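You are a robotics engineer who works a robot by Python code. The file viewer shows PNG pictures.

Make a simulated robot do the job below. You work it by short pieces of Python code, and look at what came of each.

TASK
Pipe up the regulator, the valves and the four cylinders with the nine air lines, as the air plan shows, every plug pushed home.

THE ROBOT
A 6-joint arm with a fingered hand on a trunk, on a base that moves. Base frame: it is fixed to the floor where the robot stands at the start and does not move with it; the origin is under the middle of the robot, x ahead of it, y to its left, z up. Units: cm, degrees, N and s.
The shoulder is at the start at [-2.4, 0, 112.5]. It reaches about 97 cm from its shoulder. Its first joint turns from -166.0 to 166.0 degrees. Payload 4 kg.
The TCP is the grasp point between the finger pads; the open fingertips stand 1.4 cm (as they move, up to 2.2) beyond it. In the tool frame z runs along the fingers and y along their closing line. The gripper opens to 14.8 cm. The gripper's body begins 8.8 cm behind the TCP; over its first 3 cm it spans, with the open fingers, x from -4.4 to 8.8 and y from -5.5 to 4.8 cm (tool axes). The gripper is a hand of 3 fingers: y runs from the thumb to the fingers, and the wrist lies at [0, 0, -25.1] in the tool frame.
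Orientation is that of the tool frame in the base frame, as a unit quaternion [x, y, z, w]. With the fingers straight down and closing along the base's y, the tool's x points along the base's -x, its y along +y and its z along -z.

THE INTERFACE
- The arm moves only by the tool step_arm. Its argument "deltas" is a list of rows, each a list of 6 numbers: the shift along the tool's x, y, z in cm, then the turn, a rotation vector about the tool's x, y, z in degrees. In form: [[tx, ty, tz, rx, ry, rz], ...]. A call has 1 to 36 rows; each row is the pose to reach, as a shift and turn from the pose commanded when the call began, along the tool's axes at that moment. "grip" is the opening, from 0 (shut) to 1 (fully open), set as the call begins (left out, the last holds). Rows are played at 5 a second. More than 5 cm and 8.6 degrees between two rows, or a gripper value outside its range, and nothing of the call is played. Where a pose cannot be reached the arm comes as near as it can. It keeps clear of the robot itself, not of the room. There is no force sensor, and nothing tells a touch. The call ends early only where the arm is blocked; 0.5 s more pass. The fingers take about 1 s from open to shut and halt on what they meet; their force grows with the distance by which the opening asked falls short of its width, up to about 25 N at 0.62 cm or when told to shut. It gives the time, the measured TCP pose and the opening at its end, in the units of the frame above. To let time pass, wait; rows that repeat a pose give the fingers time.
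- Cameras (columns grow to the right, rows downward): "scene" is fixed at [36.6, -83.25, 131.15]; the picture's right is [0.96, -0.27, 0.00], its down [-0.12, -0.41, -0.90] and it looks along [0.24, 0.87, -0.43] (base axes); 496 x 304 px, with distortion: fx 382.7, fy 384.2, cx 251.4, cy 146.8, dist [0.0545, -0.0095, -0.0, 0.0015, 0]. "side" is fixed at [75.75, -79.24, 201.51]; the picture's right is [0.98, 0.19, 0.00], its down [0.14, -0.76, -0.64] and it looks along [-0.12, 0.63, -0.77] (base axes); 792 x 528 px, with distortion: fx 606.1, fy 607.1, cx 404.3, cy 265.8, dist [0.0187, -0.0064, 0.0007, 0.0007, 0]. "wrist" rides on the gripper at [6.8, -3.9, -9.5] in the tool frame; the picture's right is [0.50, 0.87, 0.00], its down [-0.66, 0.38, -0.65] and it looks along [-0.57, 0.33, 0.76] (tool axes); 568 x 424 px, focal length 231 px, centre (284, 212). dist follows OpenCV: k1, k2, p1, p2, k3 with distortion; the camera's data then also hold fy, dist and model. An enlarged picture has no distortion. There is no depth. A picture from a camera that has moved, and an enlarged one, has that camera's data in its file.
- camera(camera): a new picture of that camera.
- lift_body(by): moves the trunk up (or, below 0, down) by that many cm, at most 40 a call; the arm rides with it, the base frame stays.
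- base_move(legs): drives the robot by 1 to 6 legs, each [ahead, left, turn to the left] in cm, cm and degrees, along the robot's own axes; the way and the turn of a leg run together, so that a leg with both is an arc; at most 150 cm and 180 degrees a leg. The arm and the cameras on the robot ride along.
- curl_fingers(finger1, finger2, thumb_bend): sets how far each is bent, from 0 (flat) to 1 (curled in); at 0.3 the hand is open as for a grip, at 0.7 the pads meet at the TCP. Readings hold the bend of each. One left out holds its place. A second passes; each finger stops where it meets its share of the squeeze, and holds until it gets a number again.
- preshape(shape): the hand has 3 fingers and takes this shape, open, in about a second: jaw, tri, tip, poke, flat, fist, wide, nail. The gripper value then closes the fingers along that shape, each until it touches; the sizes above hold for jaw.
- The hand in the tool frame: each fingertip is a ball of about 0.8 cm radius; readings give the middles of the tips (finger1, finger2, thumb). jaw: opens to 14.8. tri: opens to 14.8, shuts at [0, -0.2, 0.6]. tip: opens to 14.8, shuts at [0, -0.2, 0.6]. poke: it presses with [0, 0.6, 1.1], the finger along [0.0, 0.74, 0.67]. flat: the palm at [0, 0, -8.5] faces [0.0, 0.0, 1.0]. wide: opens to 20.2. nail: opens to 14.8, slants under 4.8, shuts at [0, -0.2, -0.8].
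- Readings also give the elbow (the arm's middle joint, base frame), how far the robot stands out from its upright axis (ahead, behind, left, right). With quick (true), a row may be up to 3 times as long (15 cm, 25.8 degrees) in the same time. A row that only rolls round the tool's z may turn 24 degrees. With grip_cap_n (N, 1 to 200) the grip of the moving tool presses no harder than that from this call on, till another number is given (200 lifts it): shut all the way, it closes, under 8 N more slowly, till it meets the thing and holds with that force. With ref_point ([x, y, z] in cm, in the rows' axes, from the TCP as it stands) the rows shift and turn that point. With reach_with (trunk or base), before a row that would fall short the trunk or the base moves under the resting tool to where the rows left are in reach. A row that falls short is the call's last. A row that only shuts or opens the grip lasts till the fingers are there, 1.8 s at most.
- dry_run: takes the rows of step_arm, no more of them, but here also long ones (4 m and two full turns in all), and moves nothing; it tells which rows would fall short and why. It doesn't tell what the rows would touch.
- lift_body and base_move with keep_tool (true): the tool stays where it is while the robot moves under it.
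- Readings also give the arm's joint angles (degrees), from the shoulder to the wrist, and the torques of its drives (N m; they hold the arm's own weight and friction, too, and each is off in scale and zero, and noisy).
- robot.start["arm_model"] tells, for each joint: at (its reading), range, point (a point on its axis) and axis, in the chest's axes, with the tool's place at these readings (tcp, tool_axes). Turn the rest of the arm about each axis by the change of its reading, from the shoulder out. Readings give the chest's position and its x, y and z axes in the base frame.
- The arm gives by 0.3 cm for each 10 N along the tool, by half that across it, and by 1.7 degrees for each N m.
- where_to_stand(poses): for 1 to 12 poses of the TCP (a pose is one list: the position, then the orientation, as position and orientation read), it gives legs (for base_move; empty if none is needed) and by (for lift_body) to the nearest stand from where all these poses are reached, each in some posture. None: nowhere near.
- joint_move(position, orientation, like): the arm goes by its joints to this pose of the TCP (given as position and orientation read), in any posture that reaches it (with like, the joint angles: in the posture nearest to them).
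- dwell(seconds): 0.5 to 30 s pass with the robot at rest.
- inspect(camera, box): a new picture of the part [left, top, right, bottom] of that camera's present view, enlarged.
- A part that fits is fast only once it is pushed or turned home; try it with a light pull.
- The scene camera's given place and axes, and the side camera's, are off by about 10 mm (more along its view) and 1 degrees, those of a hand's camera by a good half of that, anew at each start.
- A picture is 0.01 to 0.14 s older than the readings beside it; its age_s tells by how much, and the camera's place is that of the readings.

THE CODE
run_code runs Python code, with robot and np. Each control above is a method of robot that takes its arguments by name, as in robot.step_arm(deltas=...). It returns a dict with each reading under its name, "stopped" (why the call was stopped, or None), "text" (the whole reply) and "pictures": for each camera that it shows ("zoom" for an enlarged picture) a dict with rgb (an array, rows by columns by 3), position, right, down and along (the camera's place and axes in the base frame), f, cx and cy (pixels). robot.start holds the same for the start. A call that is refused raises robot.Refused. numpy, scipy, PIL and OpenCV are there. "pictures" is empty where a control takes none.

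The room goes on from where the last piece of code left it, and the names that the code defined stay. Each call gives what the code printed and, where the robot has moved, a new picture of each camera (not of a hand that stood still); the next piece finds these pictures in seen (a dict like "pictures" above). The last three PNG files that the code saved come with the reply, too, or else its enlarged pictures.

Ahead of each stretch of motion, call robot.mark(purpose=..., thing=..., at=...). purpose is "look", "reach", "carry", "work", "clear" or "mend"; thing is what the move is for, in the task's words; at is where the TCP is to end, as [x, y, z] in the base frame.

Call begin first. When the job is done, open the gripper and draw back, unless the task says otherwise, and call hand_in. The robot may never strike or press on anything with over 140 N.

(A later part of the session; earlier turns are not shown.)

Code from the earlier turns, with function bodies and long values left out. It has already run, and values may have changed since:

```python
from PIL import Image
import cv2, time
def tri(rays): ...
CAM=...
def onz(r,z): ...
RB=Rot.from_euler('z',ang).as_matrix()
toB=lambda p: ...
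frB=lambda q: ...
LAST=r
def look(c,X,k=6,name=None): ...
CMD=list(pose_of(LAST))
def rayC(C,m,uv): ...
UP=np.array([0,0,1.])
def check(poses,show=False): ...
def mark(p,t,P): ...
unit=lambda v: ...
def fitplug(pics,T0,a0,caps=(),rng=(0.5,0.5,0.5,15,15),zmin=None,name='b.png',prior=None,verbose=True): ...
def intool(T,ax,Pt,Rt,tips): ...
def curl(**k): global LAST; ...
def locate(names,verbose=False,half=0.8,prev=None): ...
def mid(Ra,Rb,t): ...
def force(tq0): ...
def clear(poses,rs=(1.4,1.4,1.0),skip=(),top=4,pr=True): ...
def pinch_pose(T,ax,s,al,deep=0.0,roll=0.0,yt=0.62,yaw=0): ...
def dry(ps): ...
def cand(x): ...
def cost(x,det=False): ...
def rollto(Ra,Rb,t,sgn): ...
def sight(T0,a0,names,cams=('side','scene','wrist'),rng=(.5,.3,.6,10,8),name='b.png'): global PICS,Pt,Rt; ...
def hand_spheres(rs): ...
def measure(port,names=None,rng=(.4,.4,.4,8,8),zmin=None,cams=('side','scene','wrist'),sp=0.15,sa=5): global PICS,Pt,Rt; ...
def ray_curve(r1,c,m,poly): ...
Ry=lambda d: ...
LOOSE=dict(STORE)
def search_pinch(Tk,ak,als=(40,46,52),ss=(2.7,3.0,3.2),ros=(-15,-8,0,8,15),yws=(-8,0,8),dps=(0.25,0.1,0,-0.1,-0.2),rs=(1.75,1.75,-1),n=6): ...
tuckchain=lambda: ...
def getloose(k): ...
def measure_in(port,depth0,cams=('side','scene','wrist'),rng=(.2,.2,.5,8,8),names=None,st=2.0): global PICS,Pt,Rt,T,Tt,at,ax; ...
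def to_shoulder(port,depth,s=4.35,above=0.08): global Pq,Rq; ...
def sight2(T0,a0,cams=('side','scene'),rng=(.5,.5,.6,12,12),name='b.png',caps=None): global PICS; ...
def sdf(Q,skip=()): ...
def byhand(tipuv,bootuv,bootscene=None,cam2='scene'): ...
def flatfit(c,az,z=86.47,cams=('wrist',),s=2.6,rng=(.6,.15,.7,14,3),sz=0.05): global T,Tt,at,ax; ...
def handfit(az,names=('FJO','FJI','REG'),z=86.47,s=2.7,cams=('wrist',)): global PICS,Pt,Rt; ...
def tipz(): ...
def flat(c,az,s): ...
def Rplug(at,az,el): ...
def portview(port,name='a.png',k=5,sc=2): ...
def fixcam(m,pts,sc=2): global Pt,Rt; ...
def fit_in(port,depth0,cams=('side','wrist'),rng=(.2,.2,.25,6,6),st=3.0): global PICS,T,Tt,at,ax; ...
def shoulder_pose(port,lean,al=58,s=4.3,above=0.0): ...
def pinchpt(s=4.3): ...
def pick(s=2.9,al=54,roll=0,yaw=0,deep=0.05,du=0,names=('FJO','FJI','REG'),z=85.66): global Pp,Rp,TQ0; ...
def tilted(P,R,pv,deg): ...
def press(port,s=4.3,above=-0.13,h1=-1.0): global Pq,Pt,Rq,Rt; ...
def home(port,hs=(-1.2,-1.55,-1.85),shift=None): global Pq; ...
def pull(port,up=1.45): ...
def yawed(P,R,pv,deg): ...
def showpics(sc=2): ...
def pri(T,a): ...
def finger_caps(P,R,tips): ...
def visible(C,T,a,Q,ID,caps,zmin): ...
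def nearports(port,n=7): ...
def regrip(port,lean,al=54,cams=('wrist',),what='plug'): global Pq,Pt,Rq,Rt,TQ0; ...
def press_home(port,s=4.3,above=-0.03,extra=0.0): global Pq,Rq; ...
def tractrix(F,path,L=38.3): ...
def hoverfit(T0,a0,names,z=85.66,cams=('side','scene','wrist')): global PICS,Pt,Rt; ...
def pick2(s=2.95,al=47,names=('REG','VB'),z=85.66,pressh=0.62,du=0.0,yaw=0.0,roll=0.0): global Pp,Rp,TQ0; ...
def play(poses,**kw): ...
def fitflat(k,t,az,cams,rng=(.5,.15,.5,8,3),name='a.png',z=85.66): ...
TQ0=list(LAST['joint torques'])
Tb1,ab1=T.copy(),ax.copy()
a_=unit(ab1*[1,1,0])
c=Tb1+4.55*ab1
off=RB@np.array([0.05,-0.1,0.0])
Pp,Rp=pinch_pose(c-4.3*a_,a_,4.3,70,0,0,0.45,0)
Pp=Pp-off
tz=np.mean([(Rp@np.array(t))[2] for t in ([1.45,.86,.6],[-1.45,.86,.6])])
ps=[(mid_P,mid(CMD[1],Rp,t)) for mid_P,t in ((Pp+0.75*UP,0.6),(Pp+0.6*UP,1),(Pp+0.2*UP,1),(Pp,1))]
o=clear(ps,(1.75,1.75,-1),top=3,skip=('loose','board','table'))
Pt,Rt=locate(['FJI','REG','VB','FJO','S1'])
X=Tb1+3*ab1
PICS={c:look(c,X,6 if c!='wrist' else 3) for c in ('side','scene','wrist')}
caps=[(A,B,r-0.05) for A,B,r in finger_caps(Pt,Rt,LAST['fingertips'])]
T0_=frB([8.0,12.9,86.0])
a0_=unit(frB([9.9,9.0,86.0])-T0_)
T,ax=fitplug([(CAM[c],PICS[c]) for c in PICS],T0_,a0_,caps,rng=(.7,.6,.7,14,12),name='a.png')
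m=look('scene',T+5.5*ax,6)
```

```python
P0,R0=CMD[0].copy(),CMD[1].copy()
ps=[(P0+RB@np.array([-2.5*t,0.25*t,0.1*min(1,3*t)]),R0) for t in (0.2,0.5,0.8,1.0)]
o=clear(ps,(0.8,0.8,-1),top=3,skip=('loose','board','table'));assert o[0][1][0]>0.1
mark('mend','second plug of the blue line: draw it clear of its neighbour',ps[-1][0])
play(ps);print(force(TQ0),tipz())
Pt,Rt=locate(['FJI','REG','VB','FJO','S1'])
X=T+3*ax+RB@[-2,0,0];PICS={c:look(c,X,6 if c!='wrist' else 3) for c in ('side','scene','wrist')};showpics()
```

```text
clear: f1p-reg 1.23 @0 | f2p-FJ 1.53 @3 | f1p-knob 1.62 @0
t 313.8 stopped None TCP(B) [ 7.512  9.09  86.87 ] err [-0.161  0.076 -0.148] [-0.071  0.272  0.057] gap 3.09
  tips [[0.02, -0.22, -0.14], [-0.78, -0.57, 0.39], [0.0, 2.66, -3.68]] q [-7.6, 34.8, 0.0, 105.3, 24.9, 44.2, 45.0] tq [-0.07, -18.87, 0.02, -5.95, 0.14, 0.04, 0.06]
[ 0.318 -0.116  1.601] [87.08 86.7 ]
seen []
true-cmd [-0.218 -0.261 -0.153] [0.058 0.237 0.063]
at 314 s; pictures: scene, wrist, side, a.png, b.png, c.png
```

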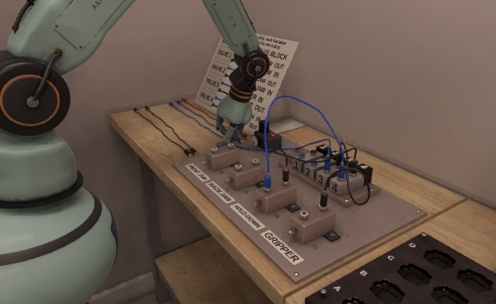

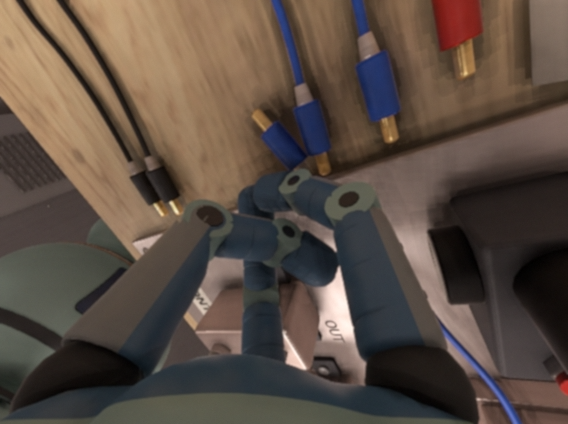

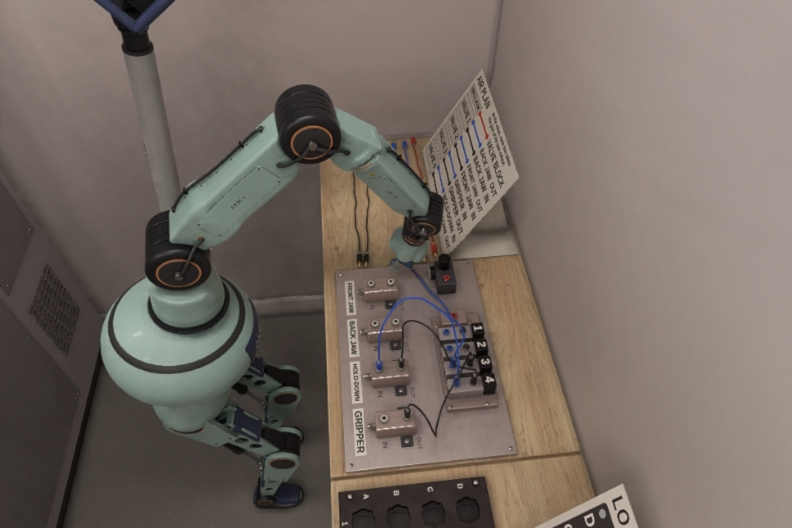

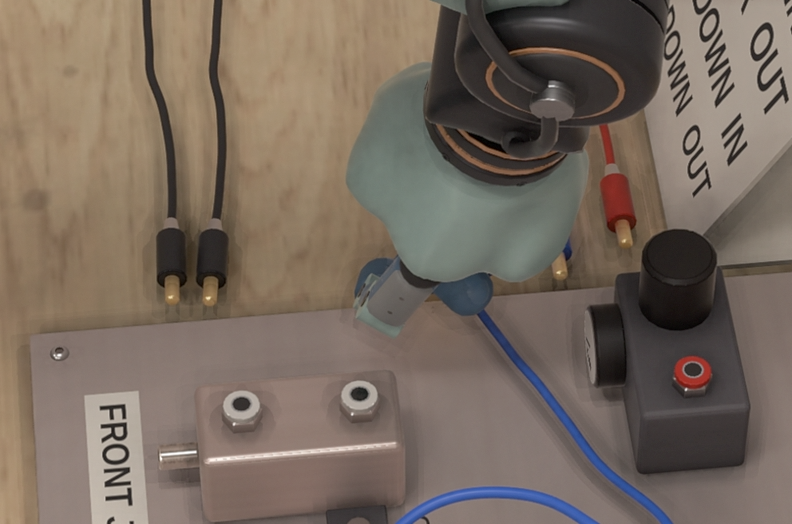

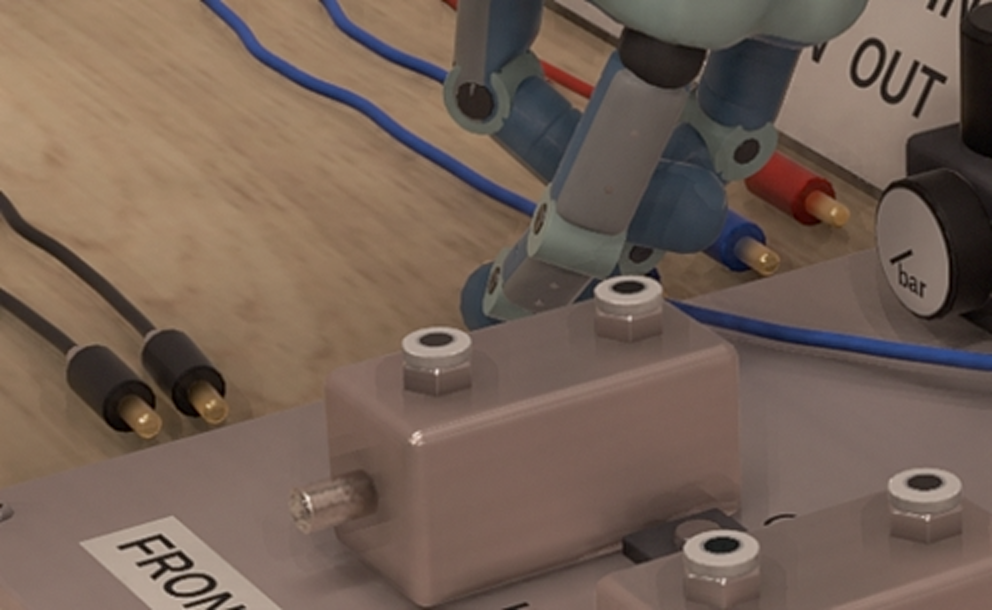

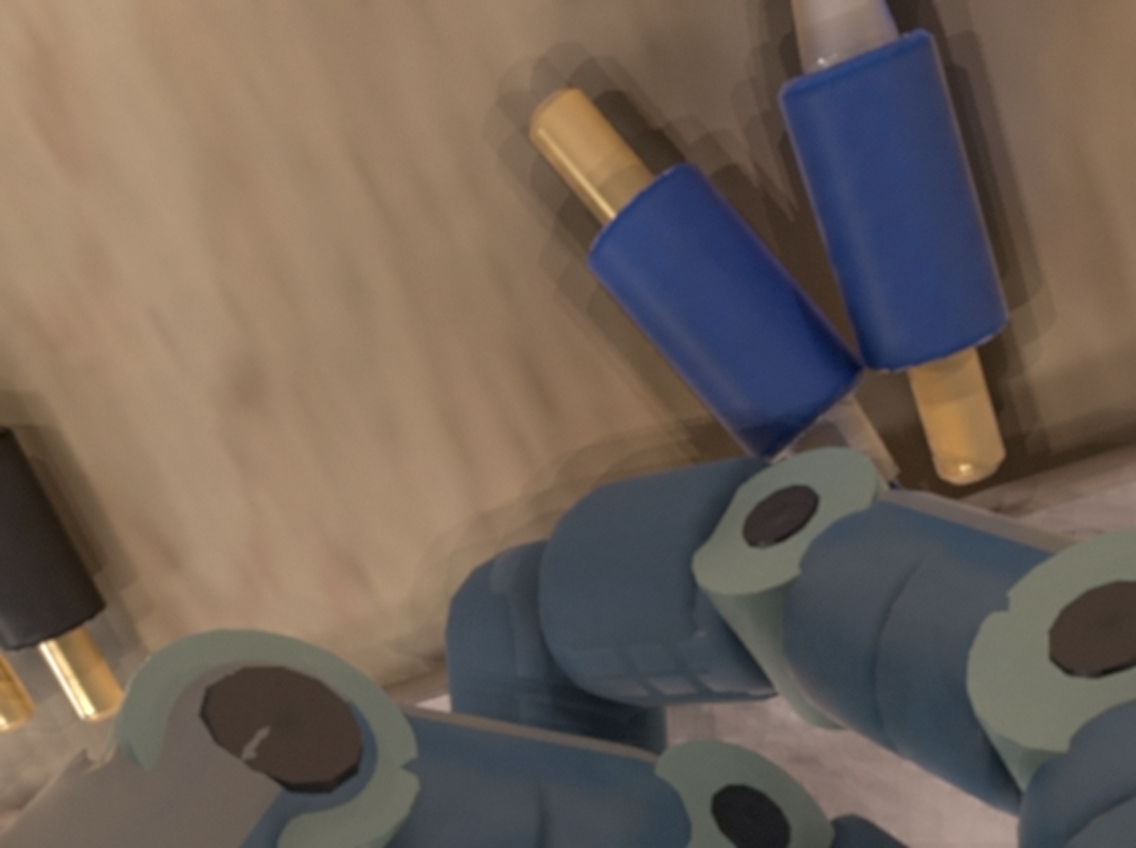

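```python
caps=[(A,B,r-0.05) for A,B,r in finger_caps(Pt,Rt,LAST['fingertips'])]
T0_=frB([8.7,12.6,85.45]);a0_=unit(frB([10.3,8.6,86.15])-T0_)
T,ax=fitplug([(CAM['wrist'],PICS['wrist'])],T0_,a0_,caps,rng=(.8,.2,.7,12,5),name='a.png',prior=lambda T,a:0.5*(((T+1.2*a)[2]-85.66)/.05)**2+0.5*((np.degrees(a[2])-9)/2)**2);print(toB(T+4.4*ax))
Tb1,ab1=T.copy(),ax.copy()
T3,A3=fitflat('b3',(11.2,8.5),90,('wrist',),name='b.png',rng=(.7,.15,.5,8,3))
for s in (1.6,2,2.4,2.8): w=T+s*ax-T3;print(s,np.linalg.norm(w-(w@A3)*A3))
print(toB(CMD[0]),toB(Pt),LAST['bend'])
```

```text
fit x [ 0.547  0.103 -0.572 -0.504 -0.594] score [0.35] n [79] tip(B) [ 7.966 12.935 85.472] axis(B) [ 0.375 -0.915  0.15 ]
[ 9.617  8.91  86.133]
fit x [-0.767  0.015  0.146  4.455 -0.594] score [0.42] n [86] tip(B) [10.34   8.65  85.687] axis(B) [ 0.078  0.997 -0.01 ]
1.6 1.9882346598789082
2 1.8127783367448815
2.4 1.639822531056946
2.8 1.4702499679698038
[ 7.673  9.014 87.018] [ 7.455  8.753 86.865] [0.75, 0.72, 0.99]
at 314 s; pictures: a.png, b.png
```

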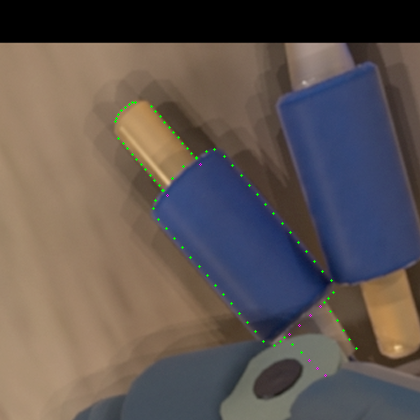

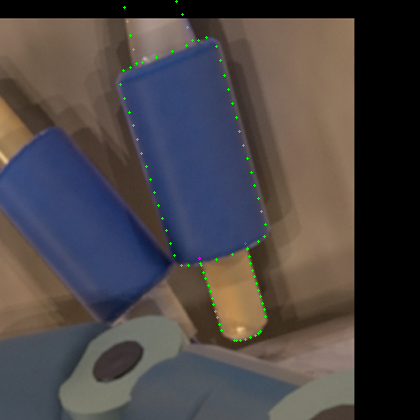

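```python
off=Pt-CMD[0];off=RB@np.array([-0.06,-0.3,0.0])
F1=np.array([1.45,.86,.6])
def f1pose(pt,az,al,roll=0):
    t,a=flat(np.zeros(3),az,0);_,R=pinch_pose(t,a,0,al,0,roll);return pt-R@F1-off,R
c=Tb1+2.45*ab1;nrm=unit(np.cross(UP,ab1));g=c+0.82*nrm;print(toB(c),toB(g))
gb=toB(g)
seq=[f1pose(frB([gb[0]-1.0,gb[1]-0.6,88.1]),-64,64),f1pose(frB([gb[0],gb[1],87.7]),-64,62),f1pose(frB([gb[0],gb[1],86.9]),-64,62),f1pose(frB([gb[0]-0.25,gb[1],86.45]),-63,61),f1pose(frB([gb[0]-0.9,gb[1]+.1,86.1]),-61,60),f1pose(frB([gb[0]-1.8,gb[1]+.25,85.98]),-58,59),f1pose(frB([gb[0]-2.6,gb[1]+.35,85.95]),-55,58)]
LOOSE.pop('b1',None)
for p in seq: print(toB(p[0]).round(2),end=' ');clear([(p[0]+off,p[1])],(1.7,1.7,-1),top=4,skip=('table',))
print(check(seq))
```

```text
[ 8.885 10.694 85.84 ] [ 9.644 11.005 85.84 ]
[ 7.18 10.53 89.02] clear: f1d-looseb3 1.55 @0 | f2dT-board 1.64 @0 | f2m-FJ 2.52 @0 | f2d-FJfoot 3.26 @0
[ 8.19 11.1  88.63] clear: f1dT-looseb3 0.81 @0 | f2d-board 1.50 @0 | f1d-looseb4 2.31 @0 | f2m-FJ 2.75 @0
[ 8.19 11.1  87.83] clear: f1d-looseb3 0.08 @0 | f2d-board 0.77 @0 | f1d-looseb4 1.72 @0 | f1p-reg 2.45 @0
[ 7.95 11.06 87.39] clear: f1d-looseb3 -0.25 @0 | f2d-board 0.31 @0 | f1m-looseb4 1.61 @0 | f2p-FJ 2.17 @0
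[ 7.32 11.09 87.05] clear: f1d-looseb3 -0.37 @0 | f2d-board -0.02 @0 | f1m-looseb4 1.76 @0 | f2m-FJfoot 2.00 @0
[ 6.45 11.15 86.94] clear: f1d-looseb3 -0.19 @0 | f2d-board -0.13 @0 | f2m-FJfoot 1.86 @0 | f2p-FJ 1.90 @0
[ 5.68 11.16 86.91] clear: f2d-board -0.19 @0 | f1m-looseb3 0.27 @0 | f2m-FJfoot 1.75 @0 | f2p-FJ 1.79 @0
rows 7 ik err 0.00 min [ -6.  33.   0. 103.  33.  47.  35.] max [ -5.  38.   0. 106.  35.  53.  45.] end [ -6.  38.   0. 103.  34.  53.  35.]
True
at 314 s; pictures: none, as the robot has not moved
```

```python
def mk(ro): return [f1pose(frB([gb[0]-1.3,gb[1]-0.9,88.0]),-64,66),f1pose(frB([gb[0]-.1,gb[1]-.05,87.7]),-64,63),f1pose(frB([gb[0],gb[1],86.95]),-64,62),f1pose(frB([gb[0]-0.3,gb[1],86.65]),-63,61),f1pose(frB([gb[0]-1.0,gb[1]+.1,86.5]),-61,60,ro*.3),f1pose(frB([gb[0]-1.9,gb[1]+.25,86.25]),-58,59,ro*.7),f1pose(frB([gb[0]-2.7,gb[1]+.35,86.05]),-55,58,ro)]
best=None
for ro in (-5,5):
    s_=mk(ro);o=clear([(p+off,r) for p,r in s_[-1:]],(1.7,1.7,-1),top=3,skip=('table','loose'));
    if best is None or o[0][1][0]>best[0]: best=(o[0][1][0],ro)
seq=mk(best[1]);print(best)
o=clear([(p+off,r) for p,r in seq],(1.7,1.7,-1),top=3,skip=('table',));assert o[0][1][0]>-0.2
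mark('mend','second plug of the blue line: sweep it clear of its neighbour',seq[-1][0])
play([(CMD[0]+0.9*UP,CMD[1])]);curl(finger1=0.652,finger2=0.652,thumb_bend=0.98)
TQ0=list(LAST['joint torques'])
play(seq);print(force(TQ0),tipz())
Pt,Rt=locate(['FJI','REG','VB','FJO','S1'])
X=Pt+Rt@[0,0,1];PICS={c:look(c,X,6 if c!='wrist' else 3) for c in ('side','scene','wrist')};showpics()
```

```text
clear: f2d-board -0.38 @0 | f2m-FJfoot 1.38 @0 | f2p-FJ 1.44 @0
clear: f2d-board 0.19 @0 | f2p-FJ 2.15 @0 | f2m-FJfoot 2.20 @0
(np.float64(0.18771964309561118), 5)
clear: f1d-looseb3 -0.05 @3 | f2d-board 0.19 @6 | f1d-looseb4 1.76 @2
t 314.4 stopped None TCP(B) [ 7.406  9.018 87.81 ] err [-0.267  0.004 -0.108] [-0.073  0.292 -0.046] gap 3.12
  tips [[0.02, -0.22, -0.14], [-0.78, -0.57, 0.39], [0.05, 2.62, -3.81]] q [-7.6, 33.9, 0.0, 105.2, 24.5, 45.1, 45.6] tq [-0.34, -19.43, -0.28, -5.52, 0.08, 0.19, 0.13]
t 315.7 None bend [0.64, 0.65, 0.99] tips [[1.63, 0.88, 0.56], [-1.53, 0.8, 0.6], [0.05, 2.62, -3.81]] err [-0.194  0.002 -0.028] tq [0.36, -19.21, -0.16, -5.44, 0.1, 0.01, 0.0]
t 318.1 stopped None TCP(B) [ 5.48  11.061 87.01 ] err [-0.174 -0.151 -0.127] [ 0.057  0.109 -0.162] gap 3.12
  tips [[1.4, 0.77, 0.52], [-1.53, 0.8, 0.6], [-0.03, 2.69, -3.5]] q [-6.6, 39.7, 0.0, 100.0, 30.0, 57.0, 41.4] tq [-0.1, -20.49, -0.17, -5.75, 0.21, 0.31, 0.06]
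[ 0.133 -0.044 -2.439] [86.04 86.22]
seen []
true-cmd [-0.105 -0.271 -0.189] [ 0.072 -0.112 -0.149]
at 318 s; pictures: scene, wrist, side, a.png, b.png, c.png
```

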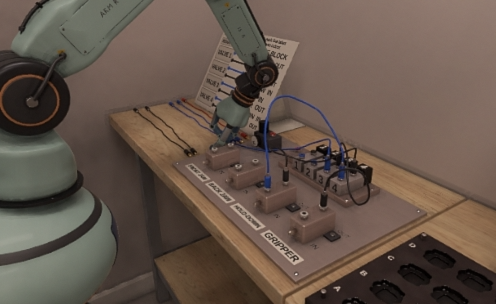

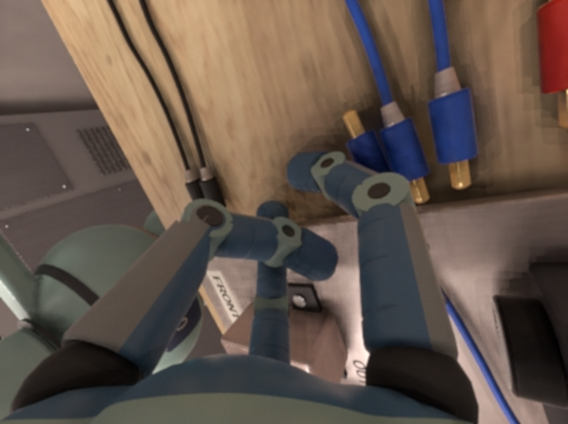

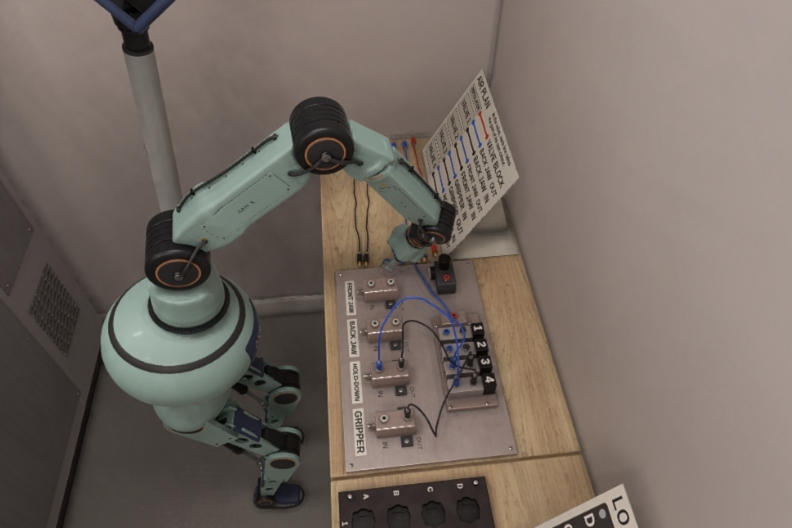

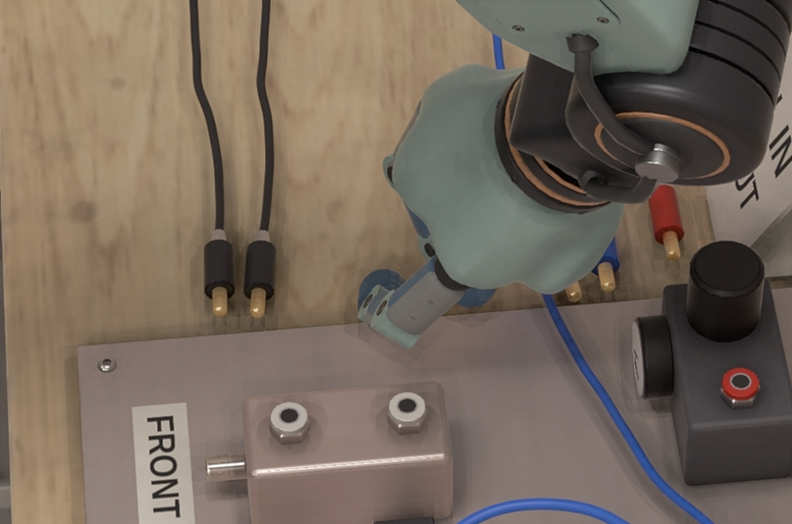

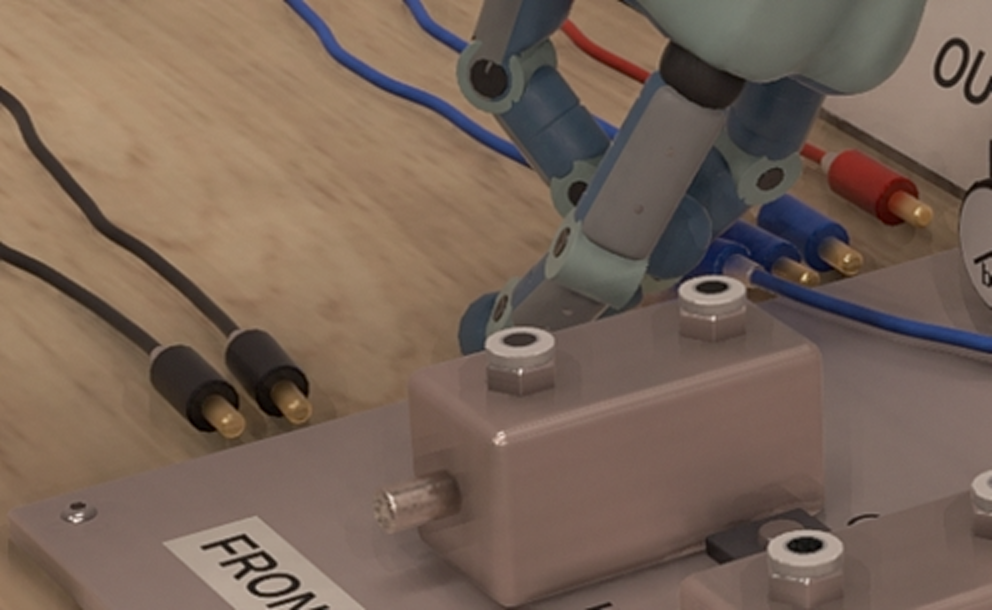

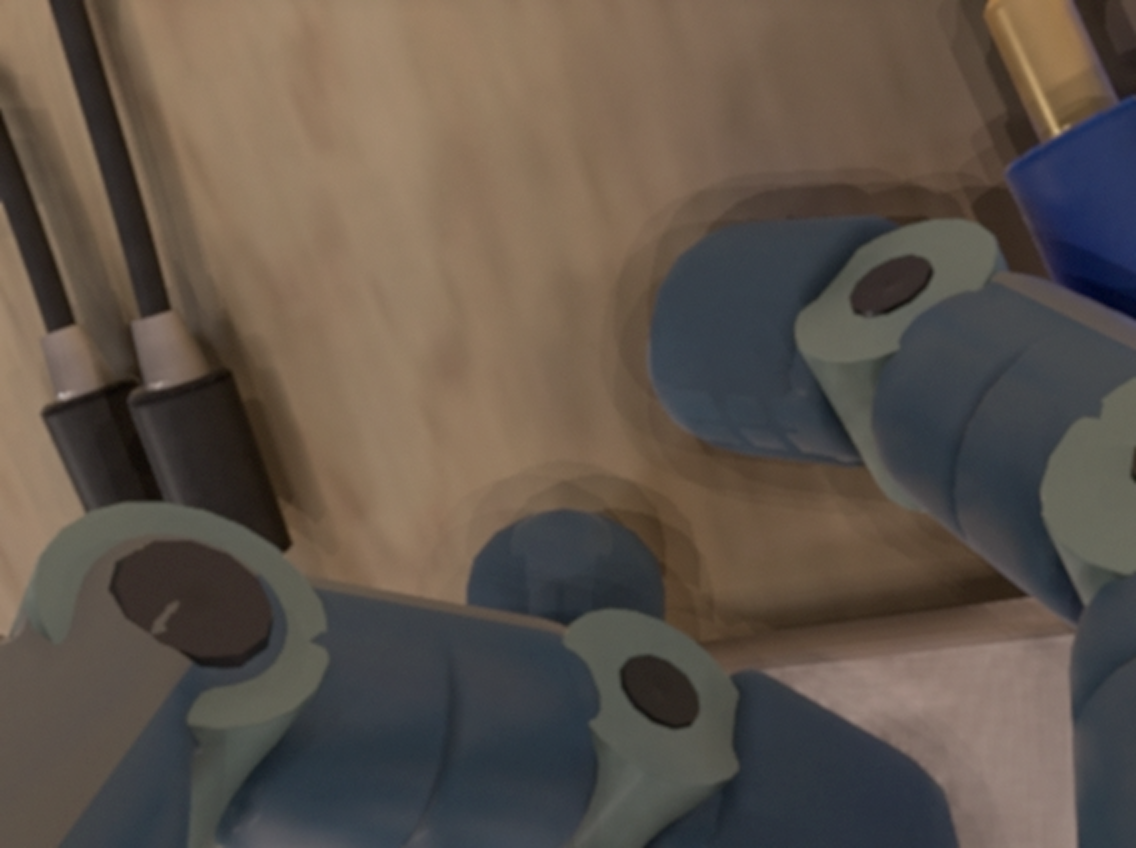

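```python
p1=f1pose(frB([10.3,11.0,88.1]),-66,64)
seq=[(CMD[0]+RB@[0,0,0.9],CMD[1]),(CMD[0]+RB@[0.7,0,1.9],mid(CMD[1],p1[1],.3)),((CMD[0]+p1[0])/2+1.1*UP,mid(CMD[1],p1[1],.7)),p1]
o=clear([(p+off,r) for p,r in seq],(1.7,1.7,-1),top=3,skip=('table','loose'));assert o[0][1][0]>0.2
play(seq)
Pt,Rt=locate(['FJI','REG','VB','FJO','S1'])
X=frB([10,11,86]);PICS={c:look(c,X,6 if c!='wrist' else 3) for c in ('side','scene','wrist')};showpics()
```

```text
clear: f2d-board 1.03 @0 | f2p-FJ 2.46 @0 | f1m-reg 2.76 @3
t 319.4 stopped None TCP(B) [ 8.646 11.054 88.98 ] err [-0.182 -0.122 -0.036] [ 0.097  0.647 -0.149] gap 3.17
  tips [[1.55, 0.83, 0.66], [-1.53, 0.8, 0.6], [-0.03, 2.69, -3.5]] q [-6.6, 34.6, 0.0, 103.3, 33.0, 48.3, 47.7] tq [-0.56, -20.26, -0.2, -5.49, 0.31, 0.07, 0.11]
seen []
true-cmd [-0.189 -0.303 -0.074] [-0.035  0.615 -0.087]
at 319 s; pictures: scene, wrist, side, a.png, b.png, c.png
```

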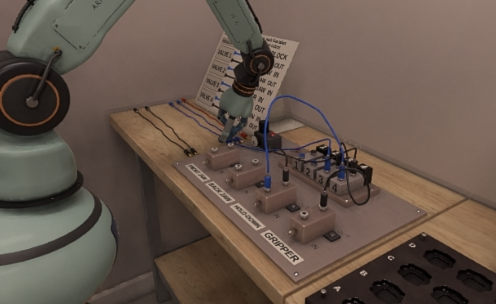

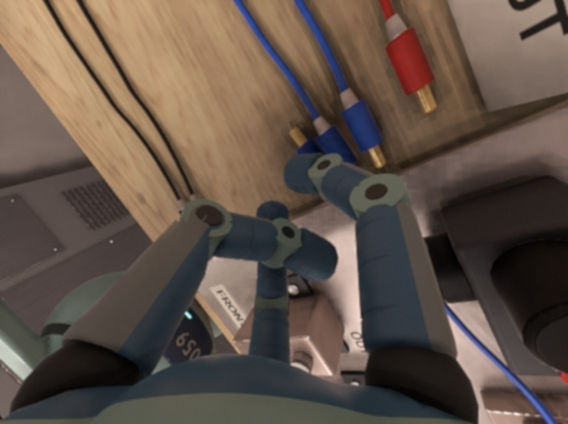

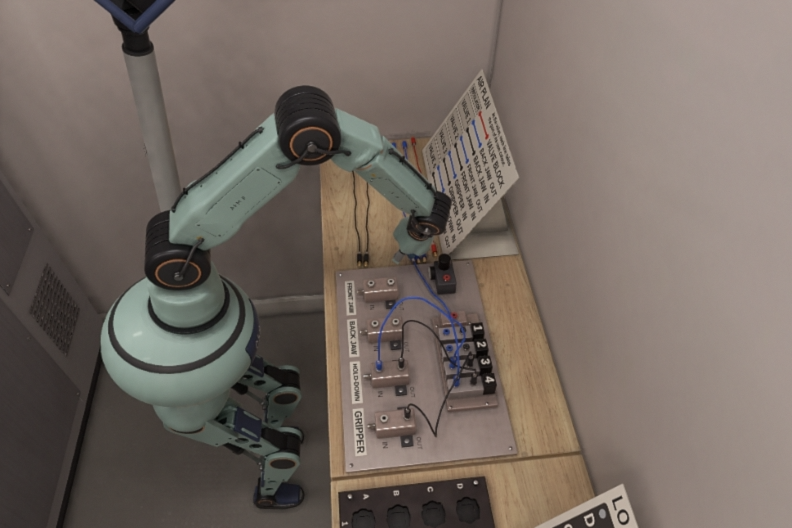

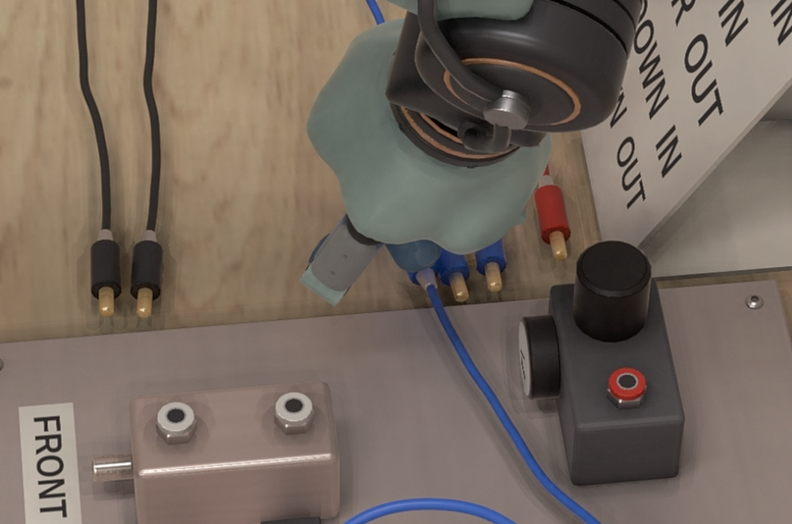

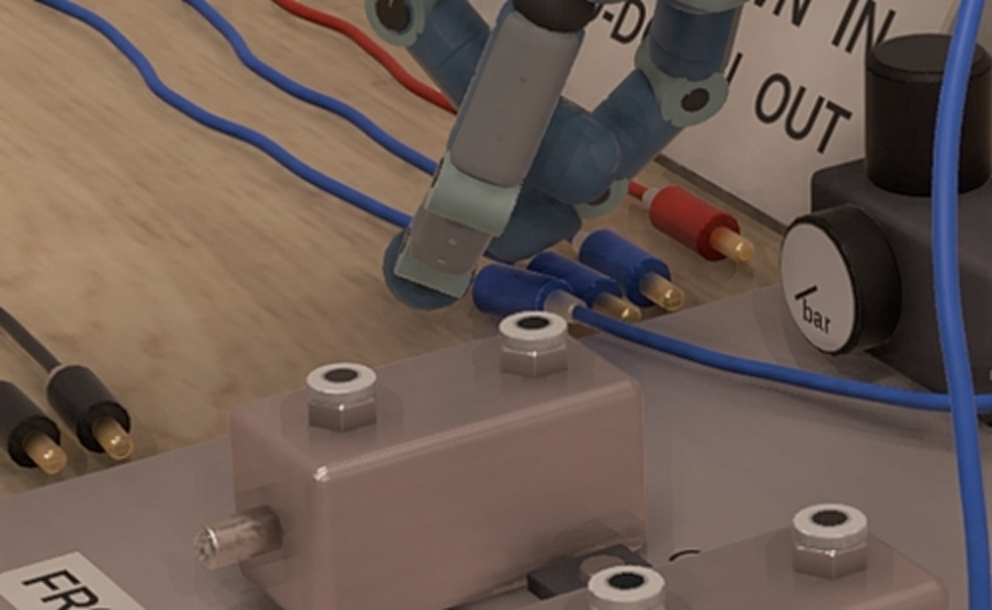

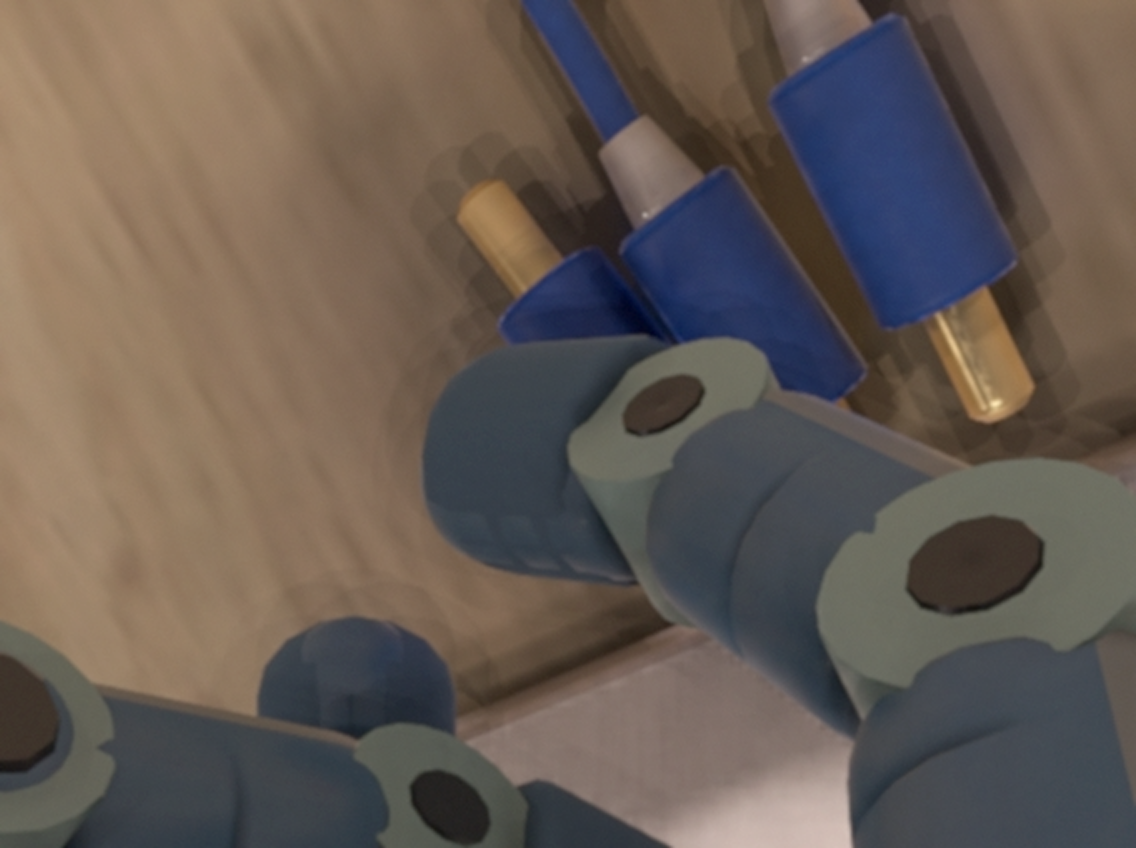

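```python
caps=[(A,B,r-0.05) for A,B,r in finger_caps(Pt,Rt,LAST['fingertips'])]
tp=onz(rayC(CAM['wrist'],PICS['wrist'],np.array([478,192])/2),85.5);bt=tri([rayC(CAM['side'],PICS['side'],(431,286)),rayC(CAM['scene'],PICS['scene'],np.array([577,312])/2)]);print(toB(tp),toB(bt),np.linalg.norm(tp-bt))
T,ax=fitplug([(CAM[c],PICS[c]) for c in PICS],tp,unit(bt-tp),caps,rng=(.4,.3,.5,8,6),name='a.png');print(toB(T+4.4*ax));Tb1,ab1=T.copy(),ax.copy()
T3,A3=fitflat('b3',(12.2,8.7),93,('side','scene','wrist'),name='b.png',rng=(.5,.15,.5,8,3))
T4,A4=fitflat('b4',(13.9,9.3),90,('side','scene','wrist'),name='c.png')
for s in (1.6,2,2.4,2.8): w=T+s*ax-T3;print(s,np.linalg.norm(w-(w@A3)*A3))
```

```text
[10.184 13.447 85.5  ] [11.206  9.459 85.951] 4.141411289740389
fit x [0.024 0.13  0.021 0.735 0.024] score [0.44, 0.35, 0.35] n [20, 54, 48] tip(B) [10.177 13.437 85.631] axis(B) [ 0.234 -0.966  0.109]
[11.208  9.187 86.112]
fit x [ 0.141  0.055  0.087 -5.83  -1.564] score [0.43, 0.37, 0.31] n [51, 75, 49] tip(B) [12.457  8.807 85.748] axis(B) [-0.153  0.988 -0.027]
fit x [-0.077  0.038 -0.159 -1.558  0.126] score [0.32, 0.43, 0.29] n [58, 76, 88] tip(B) [13.856  9.141 85.696] axis(B) [-0.027  1.     0.002]
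1.6 1.4181649764379884
2 1.3888654393252944
2.4 1.3605532208261786
2.8 1.3332912190665969
at 319 s; pictures: a.png, b.png, c.png
```

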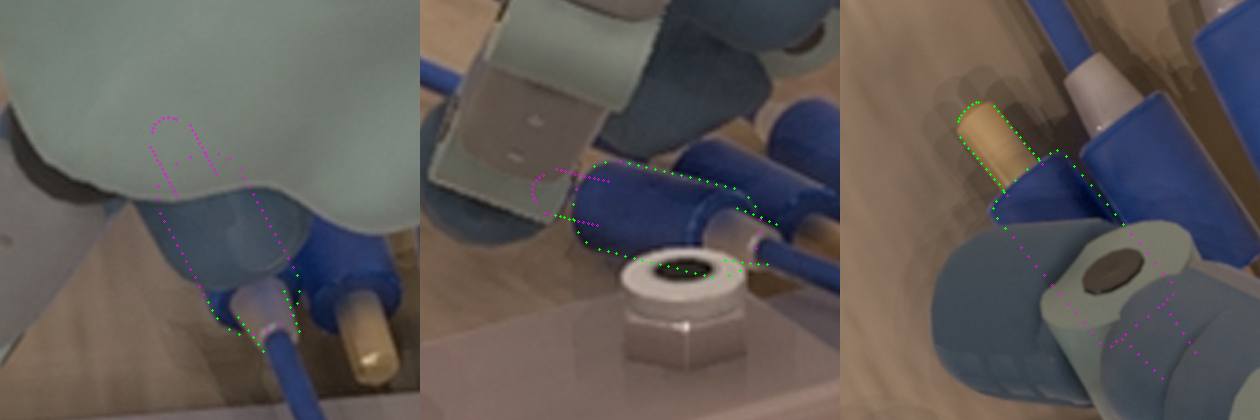

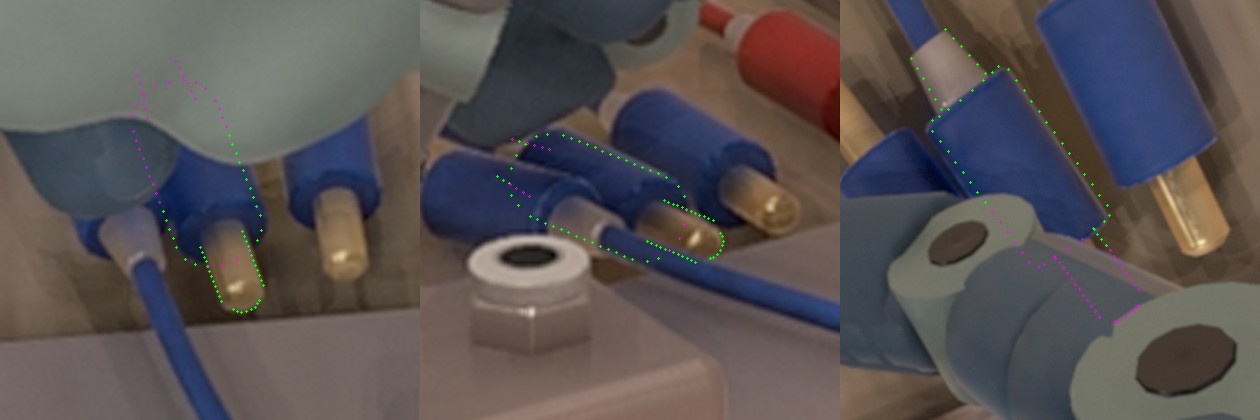

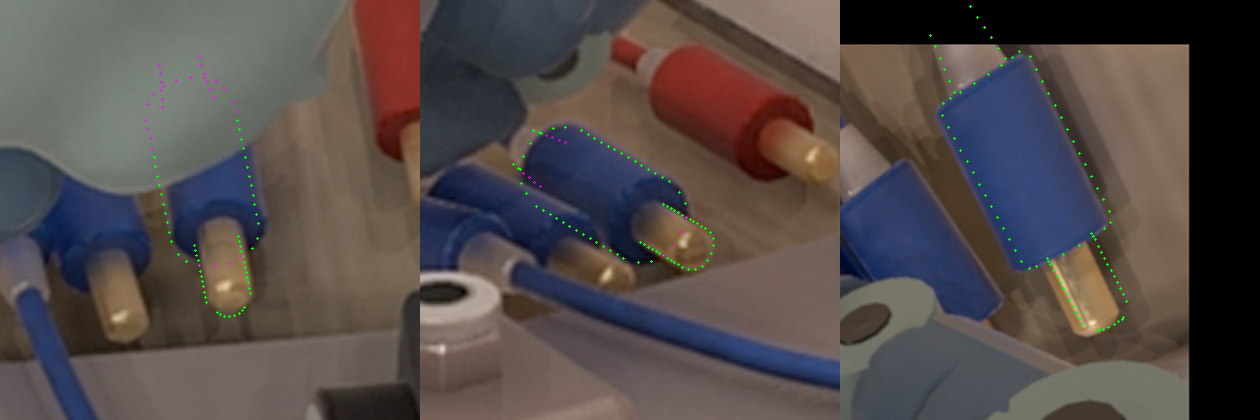

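```python
off=RB@np.array([-0.08,-0.22,0.0]);F1=np.array([1.55,.83,.62])
c=Tb1+2.7*ab1;nrm=unit(np.cross(UP,ab1));gb=toB(c+0.85*nrm);print(gb)
pr=[(0.05,0,87.7,-70,63,0),(0,0,87.05,-70,62,0),(-0.25,0,86.75,-70,62,0),(-0.9,0.05,86.55,-68,60,1),(-1.8,0.1,86.35,-66,58,2),(-2.7,0.15,86.15,-64,56,3),(-3.3,0.2,86.0,-63,55,3)]
seq=[f1pose(frB([gb[0]+a,gb[1]+b,z]),az,al,ro) for a,b,z,az,al,ro in pr]
o=clear([(p+off,r) for p,r in seq],(1.8,1.8,-1),top=4,skip=('table',));assert o[0][1][0]>-0.3
TQ0=list(LAST['joint torques'])
play(seq);print(force(TQ0),tipz())
Pt,Rt=locate(['FJI','REG','VB','FJO','S1'])
X=Pt+Rt@[0,0,1];PICS={c:look(c,X,6 if c!='wrist' else 3) for c in ('side','scene','wrist')};showpics()
```

```text
[11.636 11.03  85.926]
clear: f1dT-looseb3 -0.15 @2 | f2d-board 0.01 @6 | f1d-looseb4 0.55 @2 | f1p-reg 1.42 @2
t 321.3 stopped None TCP(B) [ 6.717 10.902 86.96 ] err [-0.218 -0.157 -0.104] [-0.175  0.261 -0.016] gap 3.18
  tips [[1.55, 0.83, 0.66], [-1.53, 0.8, 0.6], [-0.03, 2.69, -3.5]] q [-3.9, 40.0, 0.0, 100.9, 37.3, 55.8, 40.1] tq [0.19, -19.86, -0.29, -5.87, 0.13, 0.41, 0.11]
[ 0.636  1.489 -2.128] [85.86 86.1 ]
seen []
true-cmd [-0.096 -0.273 -0.217] [-0.126  0.138 -0.077]
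at 321 s; pictures: scene, wrist, side, a.png, b.png, c.png
```

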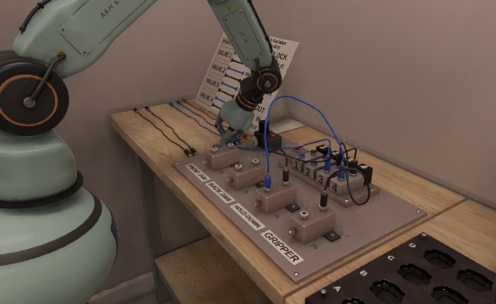

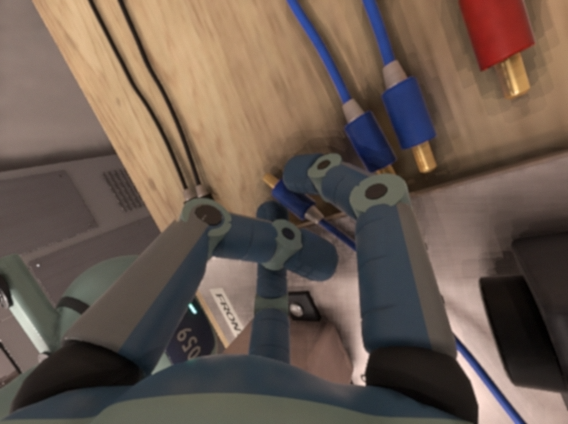

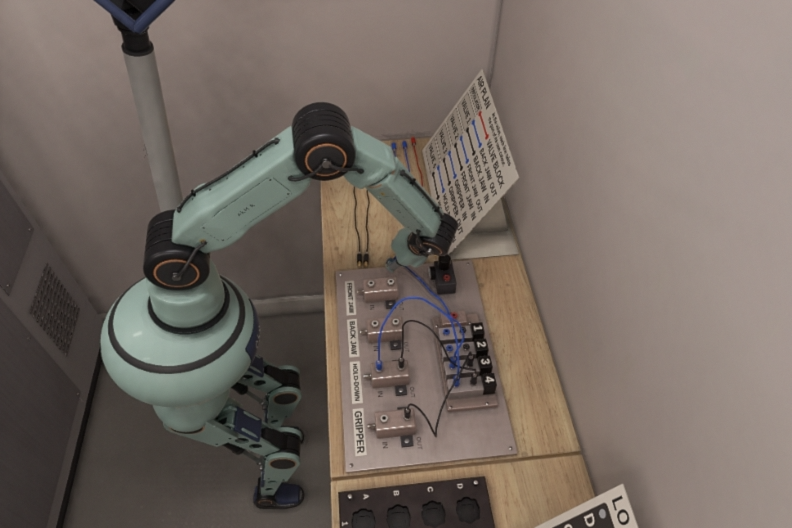

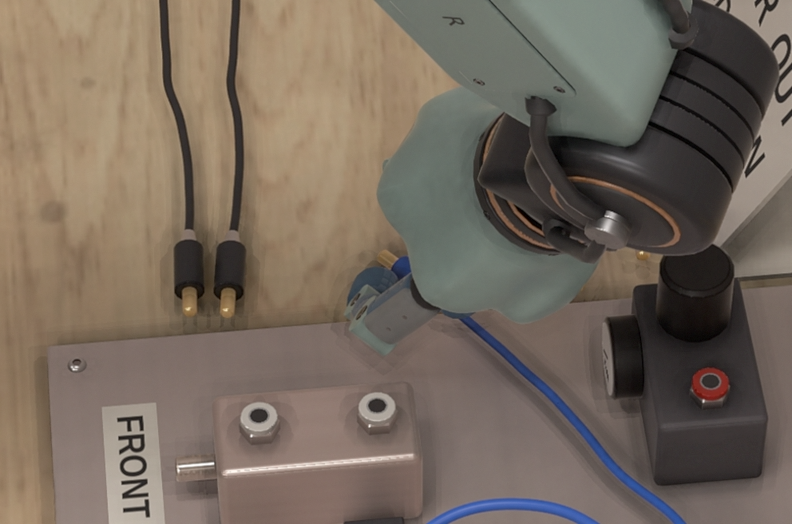

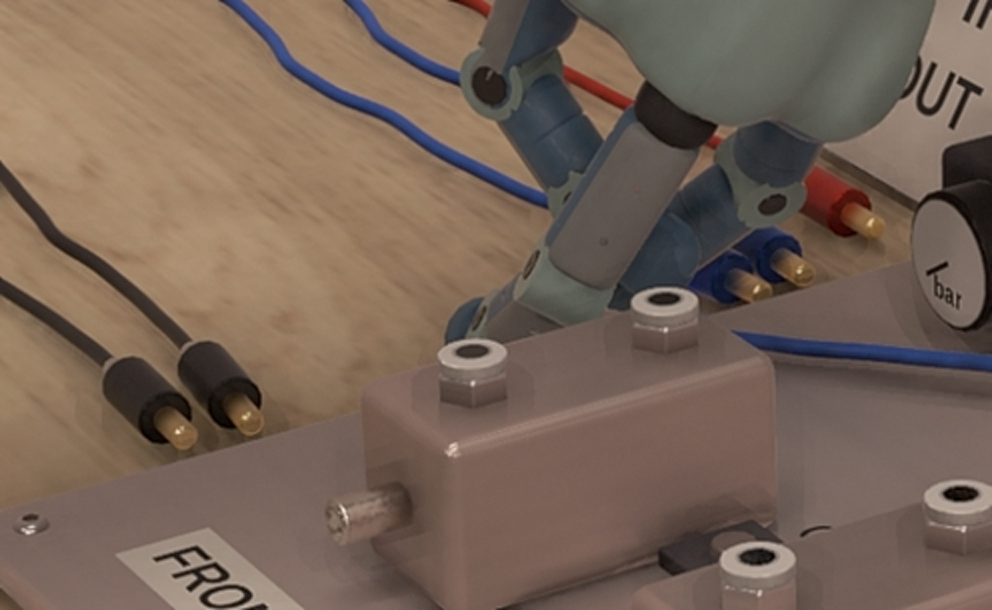

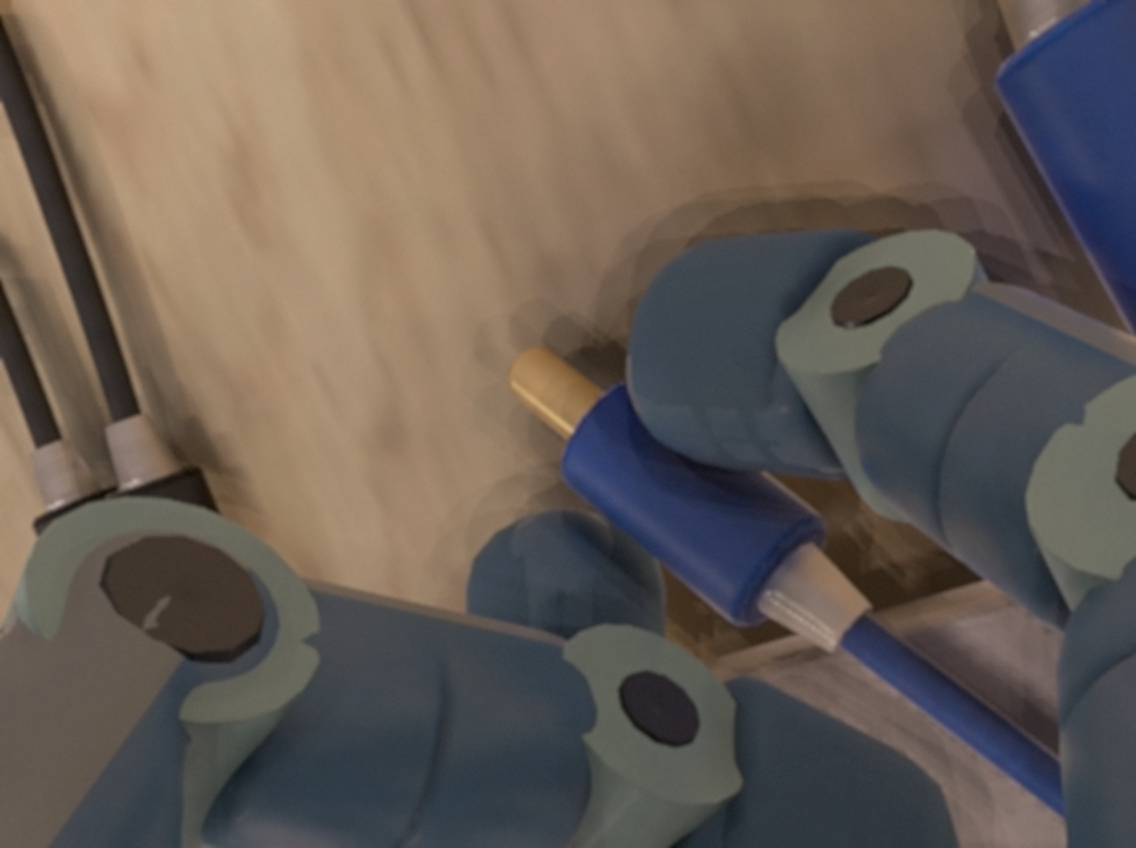

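```python
caps=[(A,B,r-0.05) for A,B,r in finger_caps(Pt,Rt,LAST['fingertips'])]
tp=onz(rayC(CAM['wrist'],PICS['wrist'],np.array([522,360])/2),85.45);bt=onz(rayC(CAM['wrist'],PICS['wrist'],np.array([852,630])/2),86.25);print(toB(tp),toB(bt),np.linalg.norm(tp-bt))
T,ax=fitplug([(CAM[c],PICS[c]) for c in ('wrist',)],tp,unit(bt-tp),caps,rng=(.4,.2,.5,8,4),name='a.png',prior=lambda T,a:0.5*(((T+1.2*a)[2]-85.66)/.05)**2+0.5*((np.degrees(a[2])-11)/2)**2);print(toB(T+4.4*ax));Tb1,ab1=T.copy(),ax.copy()
Tt,at=intool(T,ax,Pt,Rt,LAST['fingertips']);b=ax@RB;print(np.degrees(np.arctan2(b[1],b[0])))
for al in (56,62):
  for s in (2.3,2.7):
    for ro in (4,10,16):
      a_=unit(ax*[1,1,0]);c=T+s*ax
      P_,R_=pinch_pose(c-s*a_,a_,s,al,-0.15,ro);print(al,s,ro,[toB(P_+R_@np.array(t)).round(2) for t in ([1.2,.62,.52],[-1.2,.62,.52])],end=' ');clear([(P_,R_)],(1.45,1.45,-1),top=4)
```

```text
[ 5.906 12.021 85.45 ] [ 8.623  8.564 86.25 ] 4.4695492659543286
fit x [ 0.056 -0.015  0.075 -0.762 -0.197] score [0.32] n [67] tip(B) [ 5.896 11.917 85.453] axis(B) [ 0.619 -0.766  0.176]
[ 8.618  8.548 86.225]
tip in tool [-0.251 -0.369  1.978] axis [ 0.195  0.682 -0.705] alpha 45.20023161981439
  s 2.10 dist 1.42 x 1.39 above 0.05
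  s 1.52 dist 1.61 x -1.58 above 0.12
  s 5.99 dist 1.88 x -0.95 above 1.58
-51.062030054208726
56 2.3 4 [array([ 8.26, 10.91, 85.92]), array([ 6.4 ,  9.41, 86.09])] clear: f2d-board -0.27 @0 | f1dT-table -0.07 @0 | f1m-looseb3 0.09 @0 | f1m-looseb4 1.21 @0
56 2.3 10 [array([ 8.26, 10.92, 85.8 ]), array([ 6.42,  9.43, 86.21])] clear: f1dT-table -0.20 @0 | f1m-looseb3 -0.20 @0 | f2d-board -0.07 @0 | f1m-looseb4 0.79 @0
56 2.3 16 [array([ 8.25, 10.91, 85.67]), array([ 6.45,  9.46, 86.33])] clear: f1m-looseb3 -0.53 @0 | f1dT-table -0.33 @0 | f2d-board 0.08 @0 | f1m-looseb4 0.36 @0
56 2.7 4 [array([ 8.51, 10.61, 85.99]), array([ 6.64,  9.1 , 86.16])] clear: f2d-board -0.34 @0 | f1dT-table -0.00 @0 | f1m-looseb3 0.02 @0 | f1m-looseb4 1.16 @0
56 2.7 10 [array([ 8.51, 10.61, 85.87]), array([ 6.67,  9.12, 86.28])] clear: f1m-looseb3 -0.29 @0 | f2d-board -0.17 @0 | f1dT-table -0.13 @0 | f1m-looseb4 0.81 @0
56 2.7 16 [array([ 8.5 , 10.6 , 85.74]), array([ 6.7 ,  9.15, 86.4 ])] clear: f1m-looseb3 -0.57 @0 | f1dT-table -0.26 @0 | f2d-board -0.01 @0 | f1m-looseb4 0.39 @0
62 2.3 4 [array([ 8.26, 10.91, 85.92]), array([ 6.4 ,  9.41, 86.09])] clear: f2d-board -0.19 @0 | f1dT-table -0.07 @0 | f1m-looseb3 0.29 @0 | f1m-looseb4 1.45 @0
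62 2.3 10 [array([ 8.26, 10.92, 85.8 ]), array([ 6.42,  9.43, 86.21])] clear: f1dT-table -0.20 @0 | f1m-looseb3 -0.02 @0 | f2d-board -0.02 @0 | f1m-looseb4 1.07 @0
62 2.3 16 [array([ 8.25, 10.91, 85.67]), array([ 6.45,  9.46, 86.33])] clear: f1dT-table -0.33 @0 | f1m-looseb3 -0.31 @0 | f2d-board 0.13 @0 | f1m-looseb4 0.61 @0
62 2.7 4 [array([ 8.51, 10.61, 85.99]), array([ 6.64,  9.1 , 86.16])] clear: f2d-board -0.29 @0 | f1dT-table 0.00 @0 | f1m-looseb3 0.23 @0 | f1m-looseb4 1.38 @0
62 2.7 10 [array([ 8.51, 10.61, 85.87]), array([ 6.67,  9.12, 86.28])] clear: f2d-board -0.13 @0 | f1dT-table -0.13 @0 | f1m-looseb3 -0.10 @0 | f1m-looseb4 1.00 @0
62 2.7 16 [array([ 8.5 , 10.6 , 85.74]), array([ 6.7 ,  9.15, 86.4 ])] clear: f1m-looseb3 -0.42 @0 | f1dT-table -0.26 @0 | f2d-board 0.03 @0 | f1m-looseb4 0.60 @0
at 321 s; pictures: a.png
```

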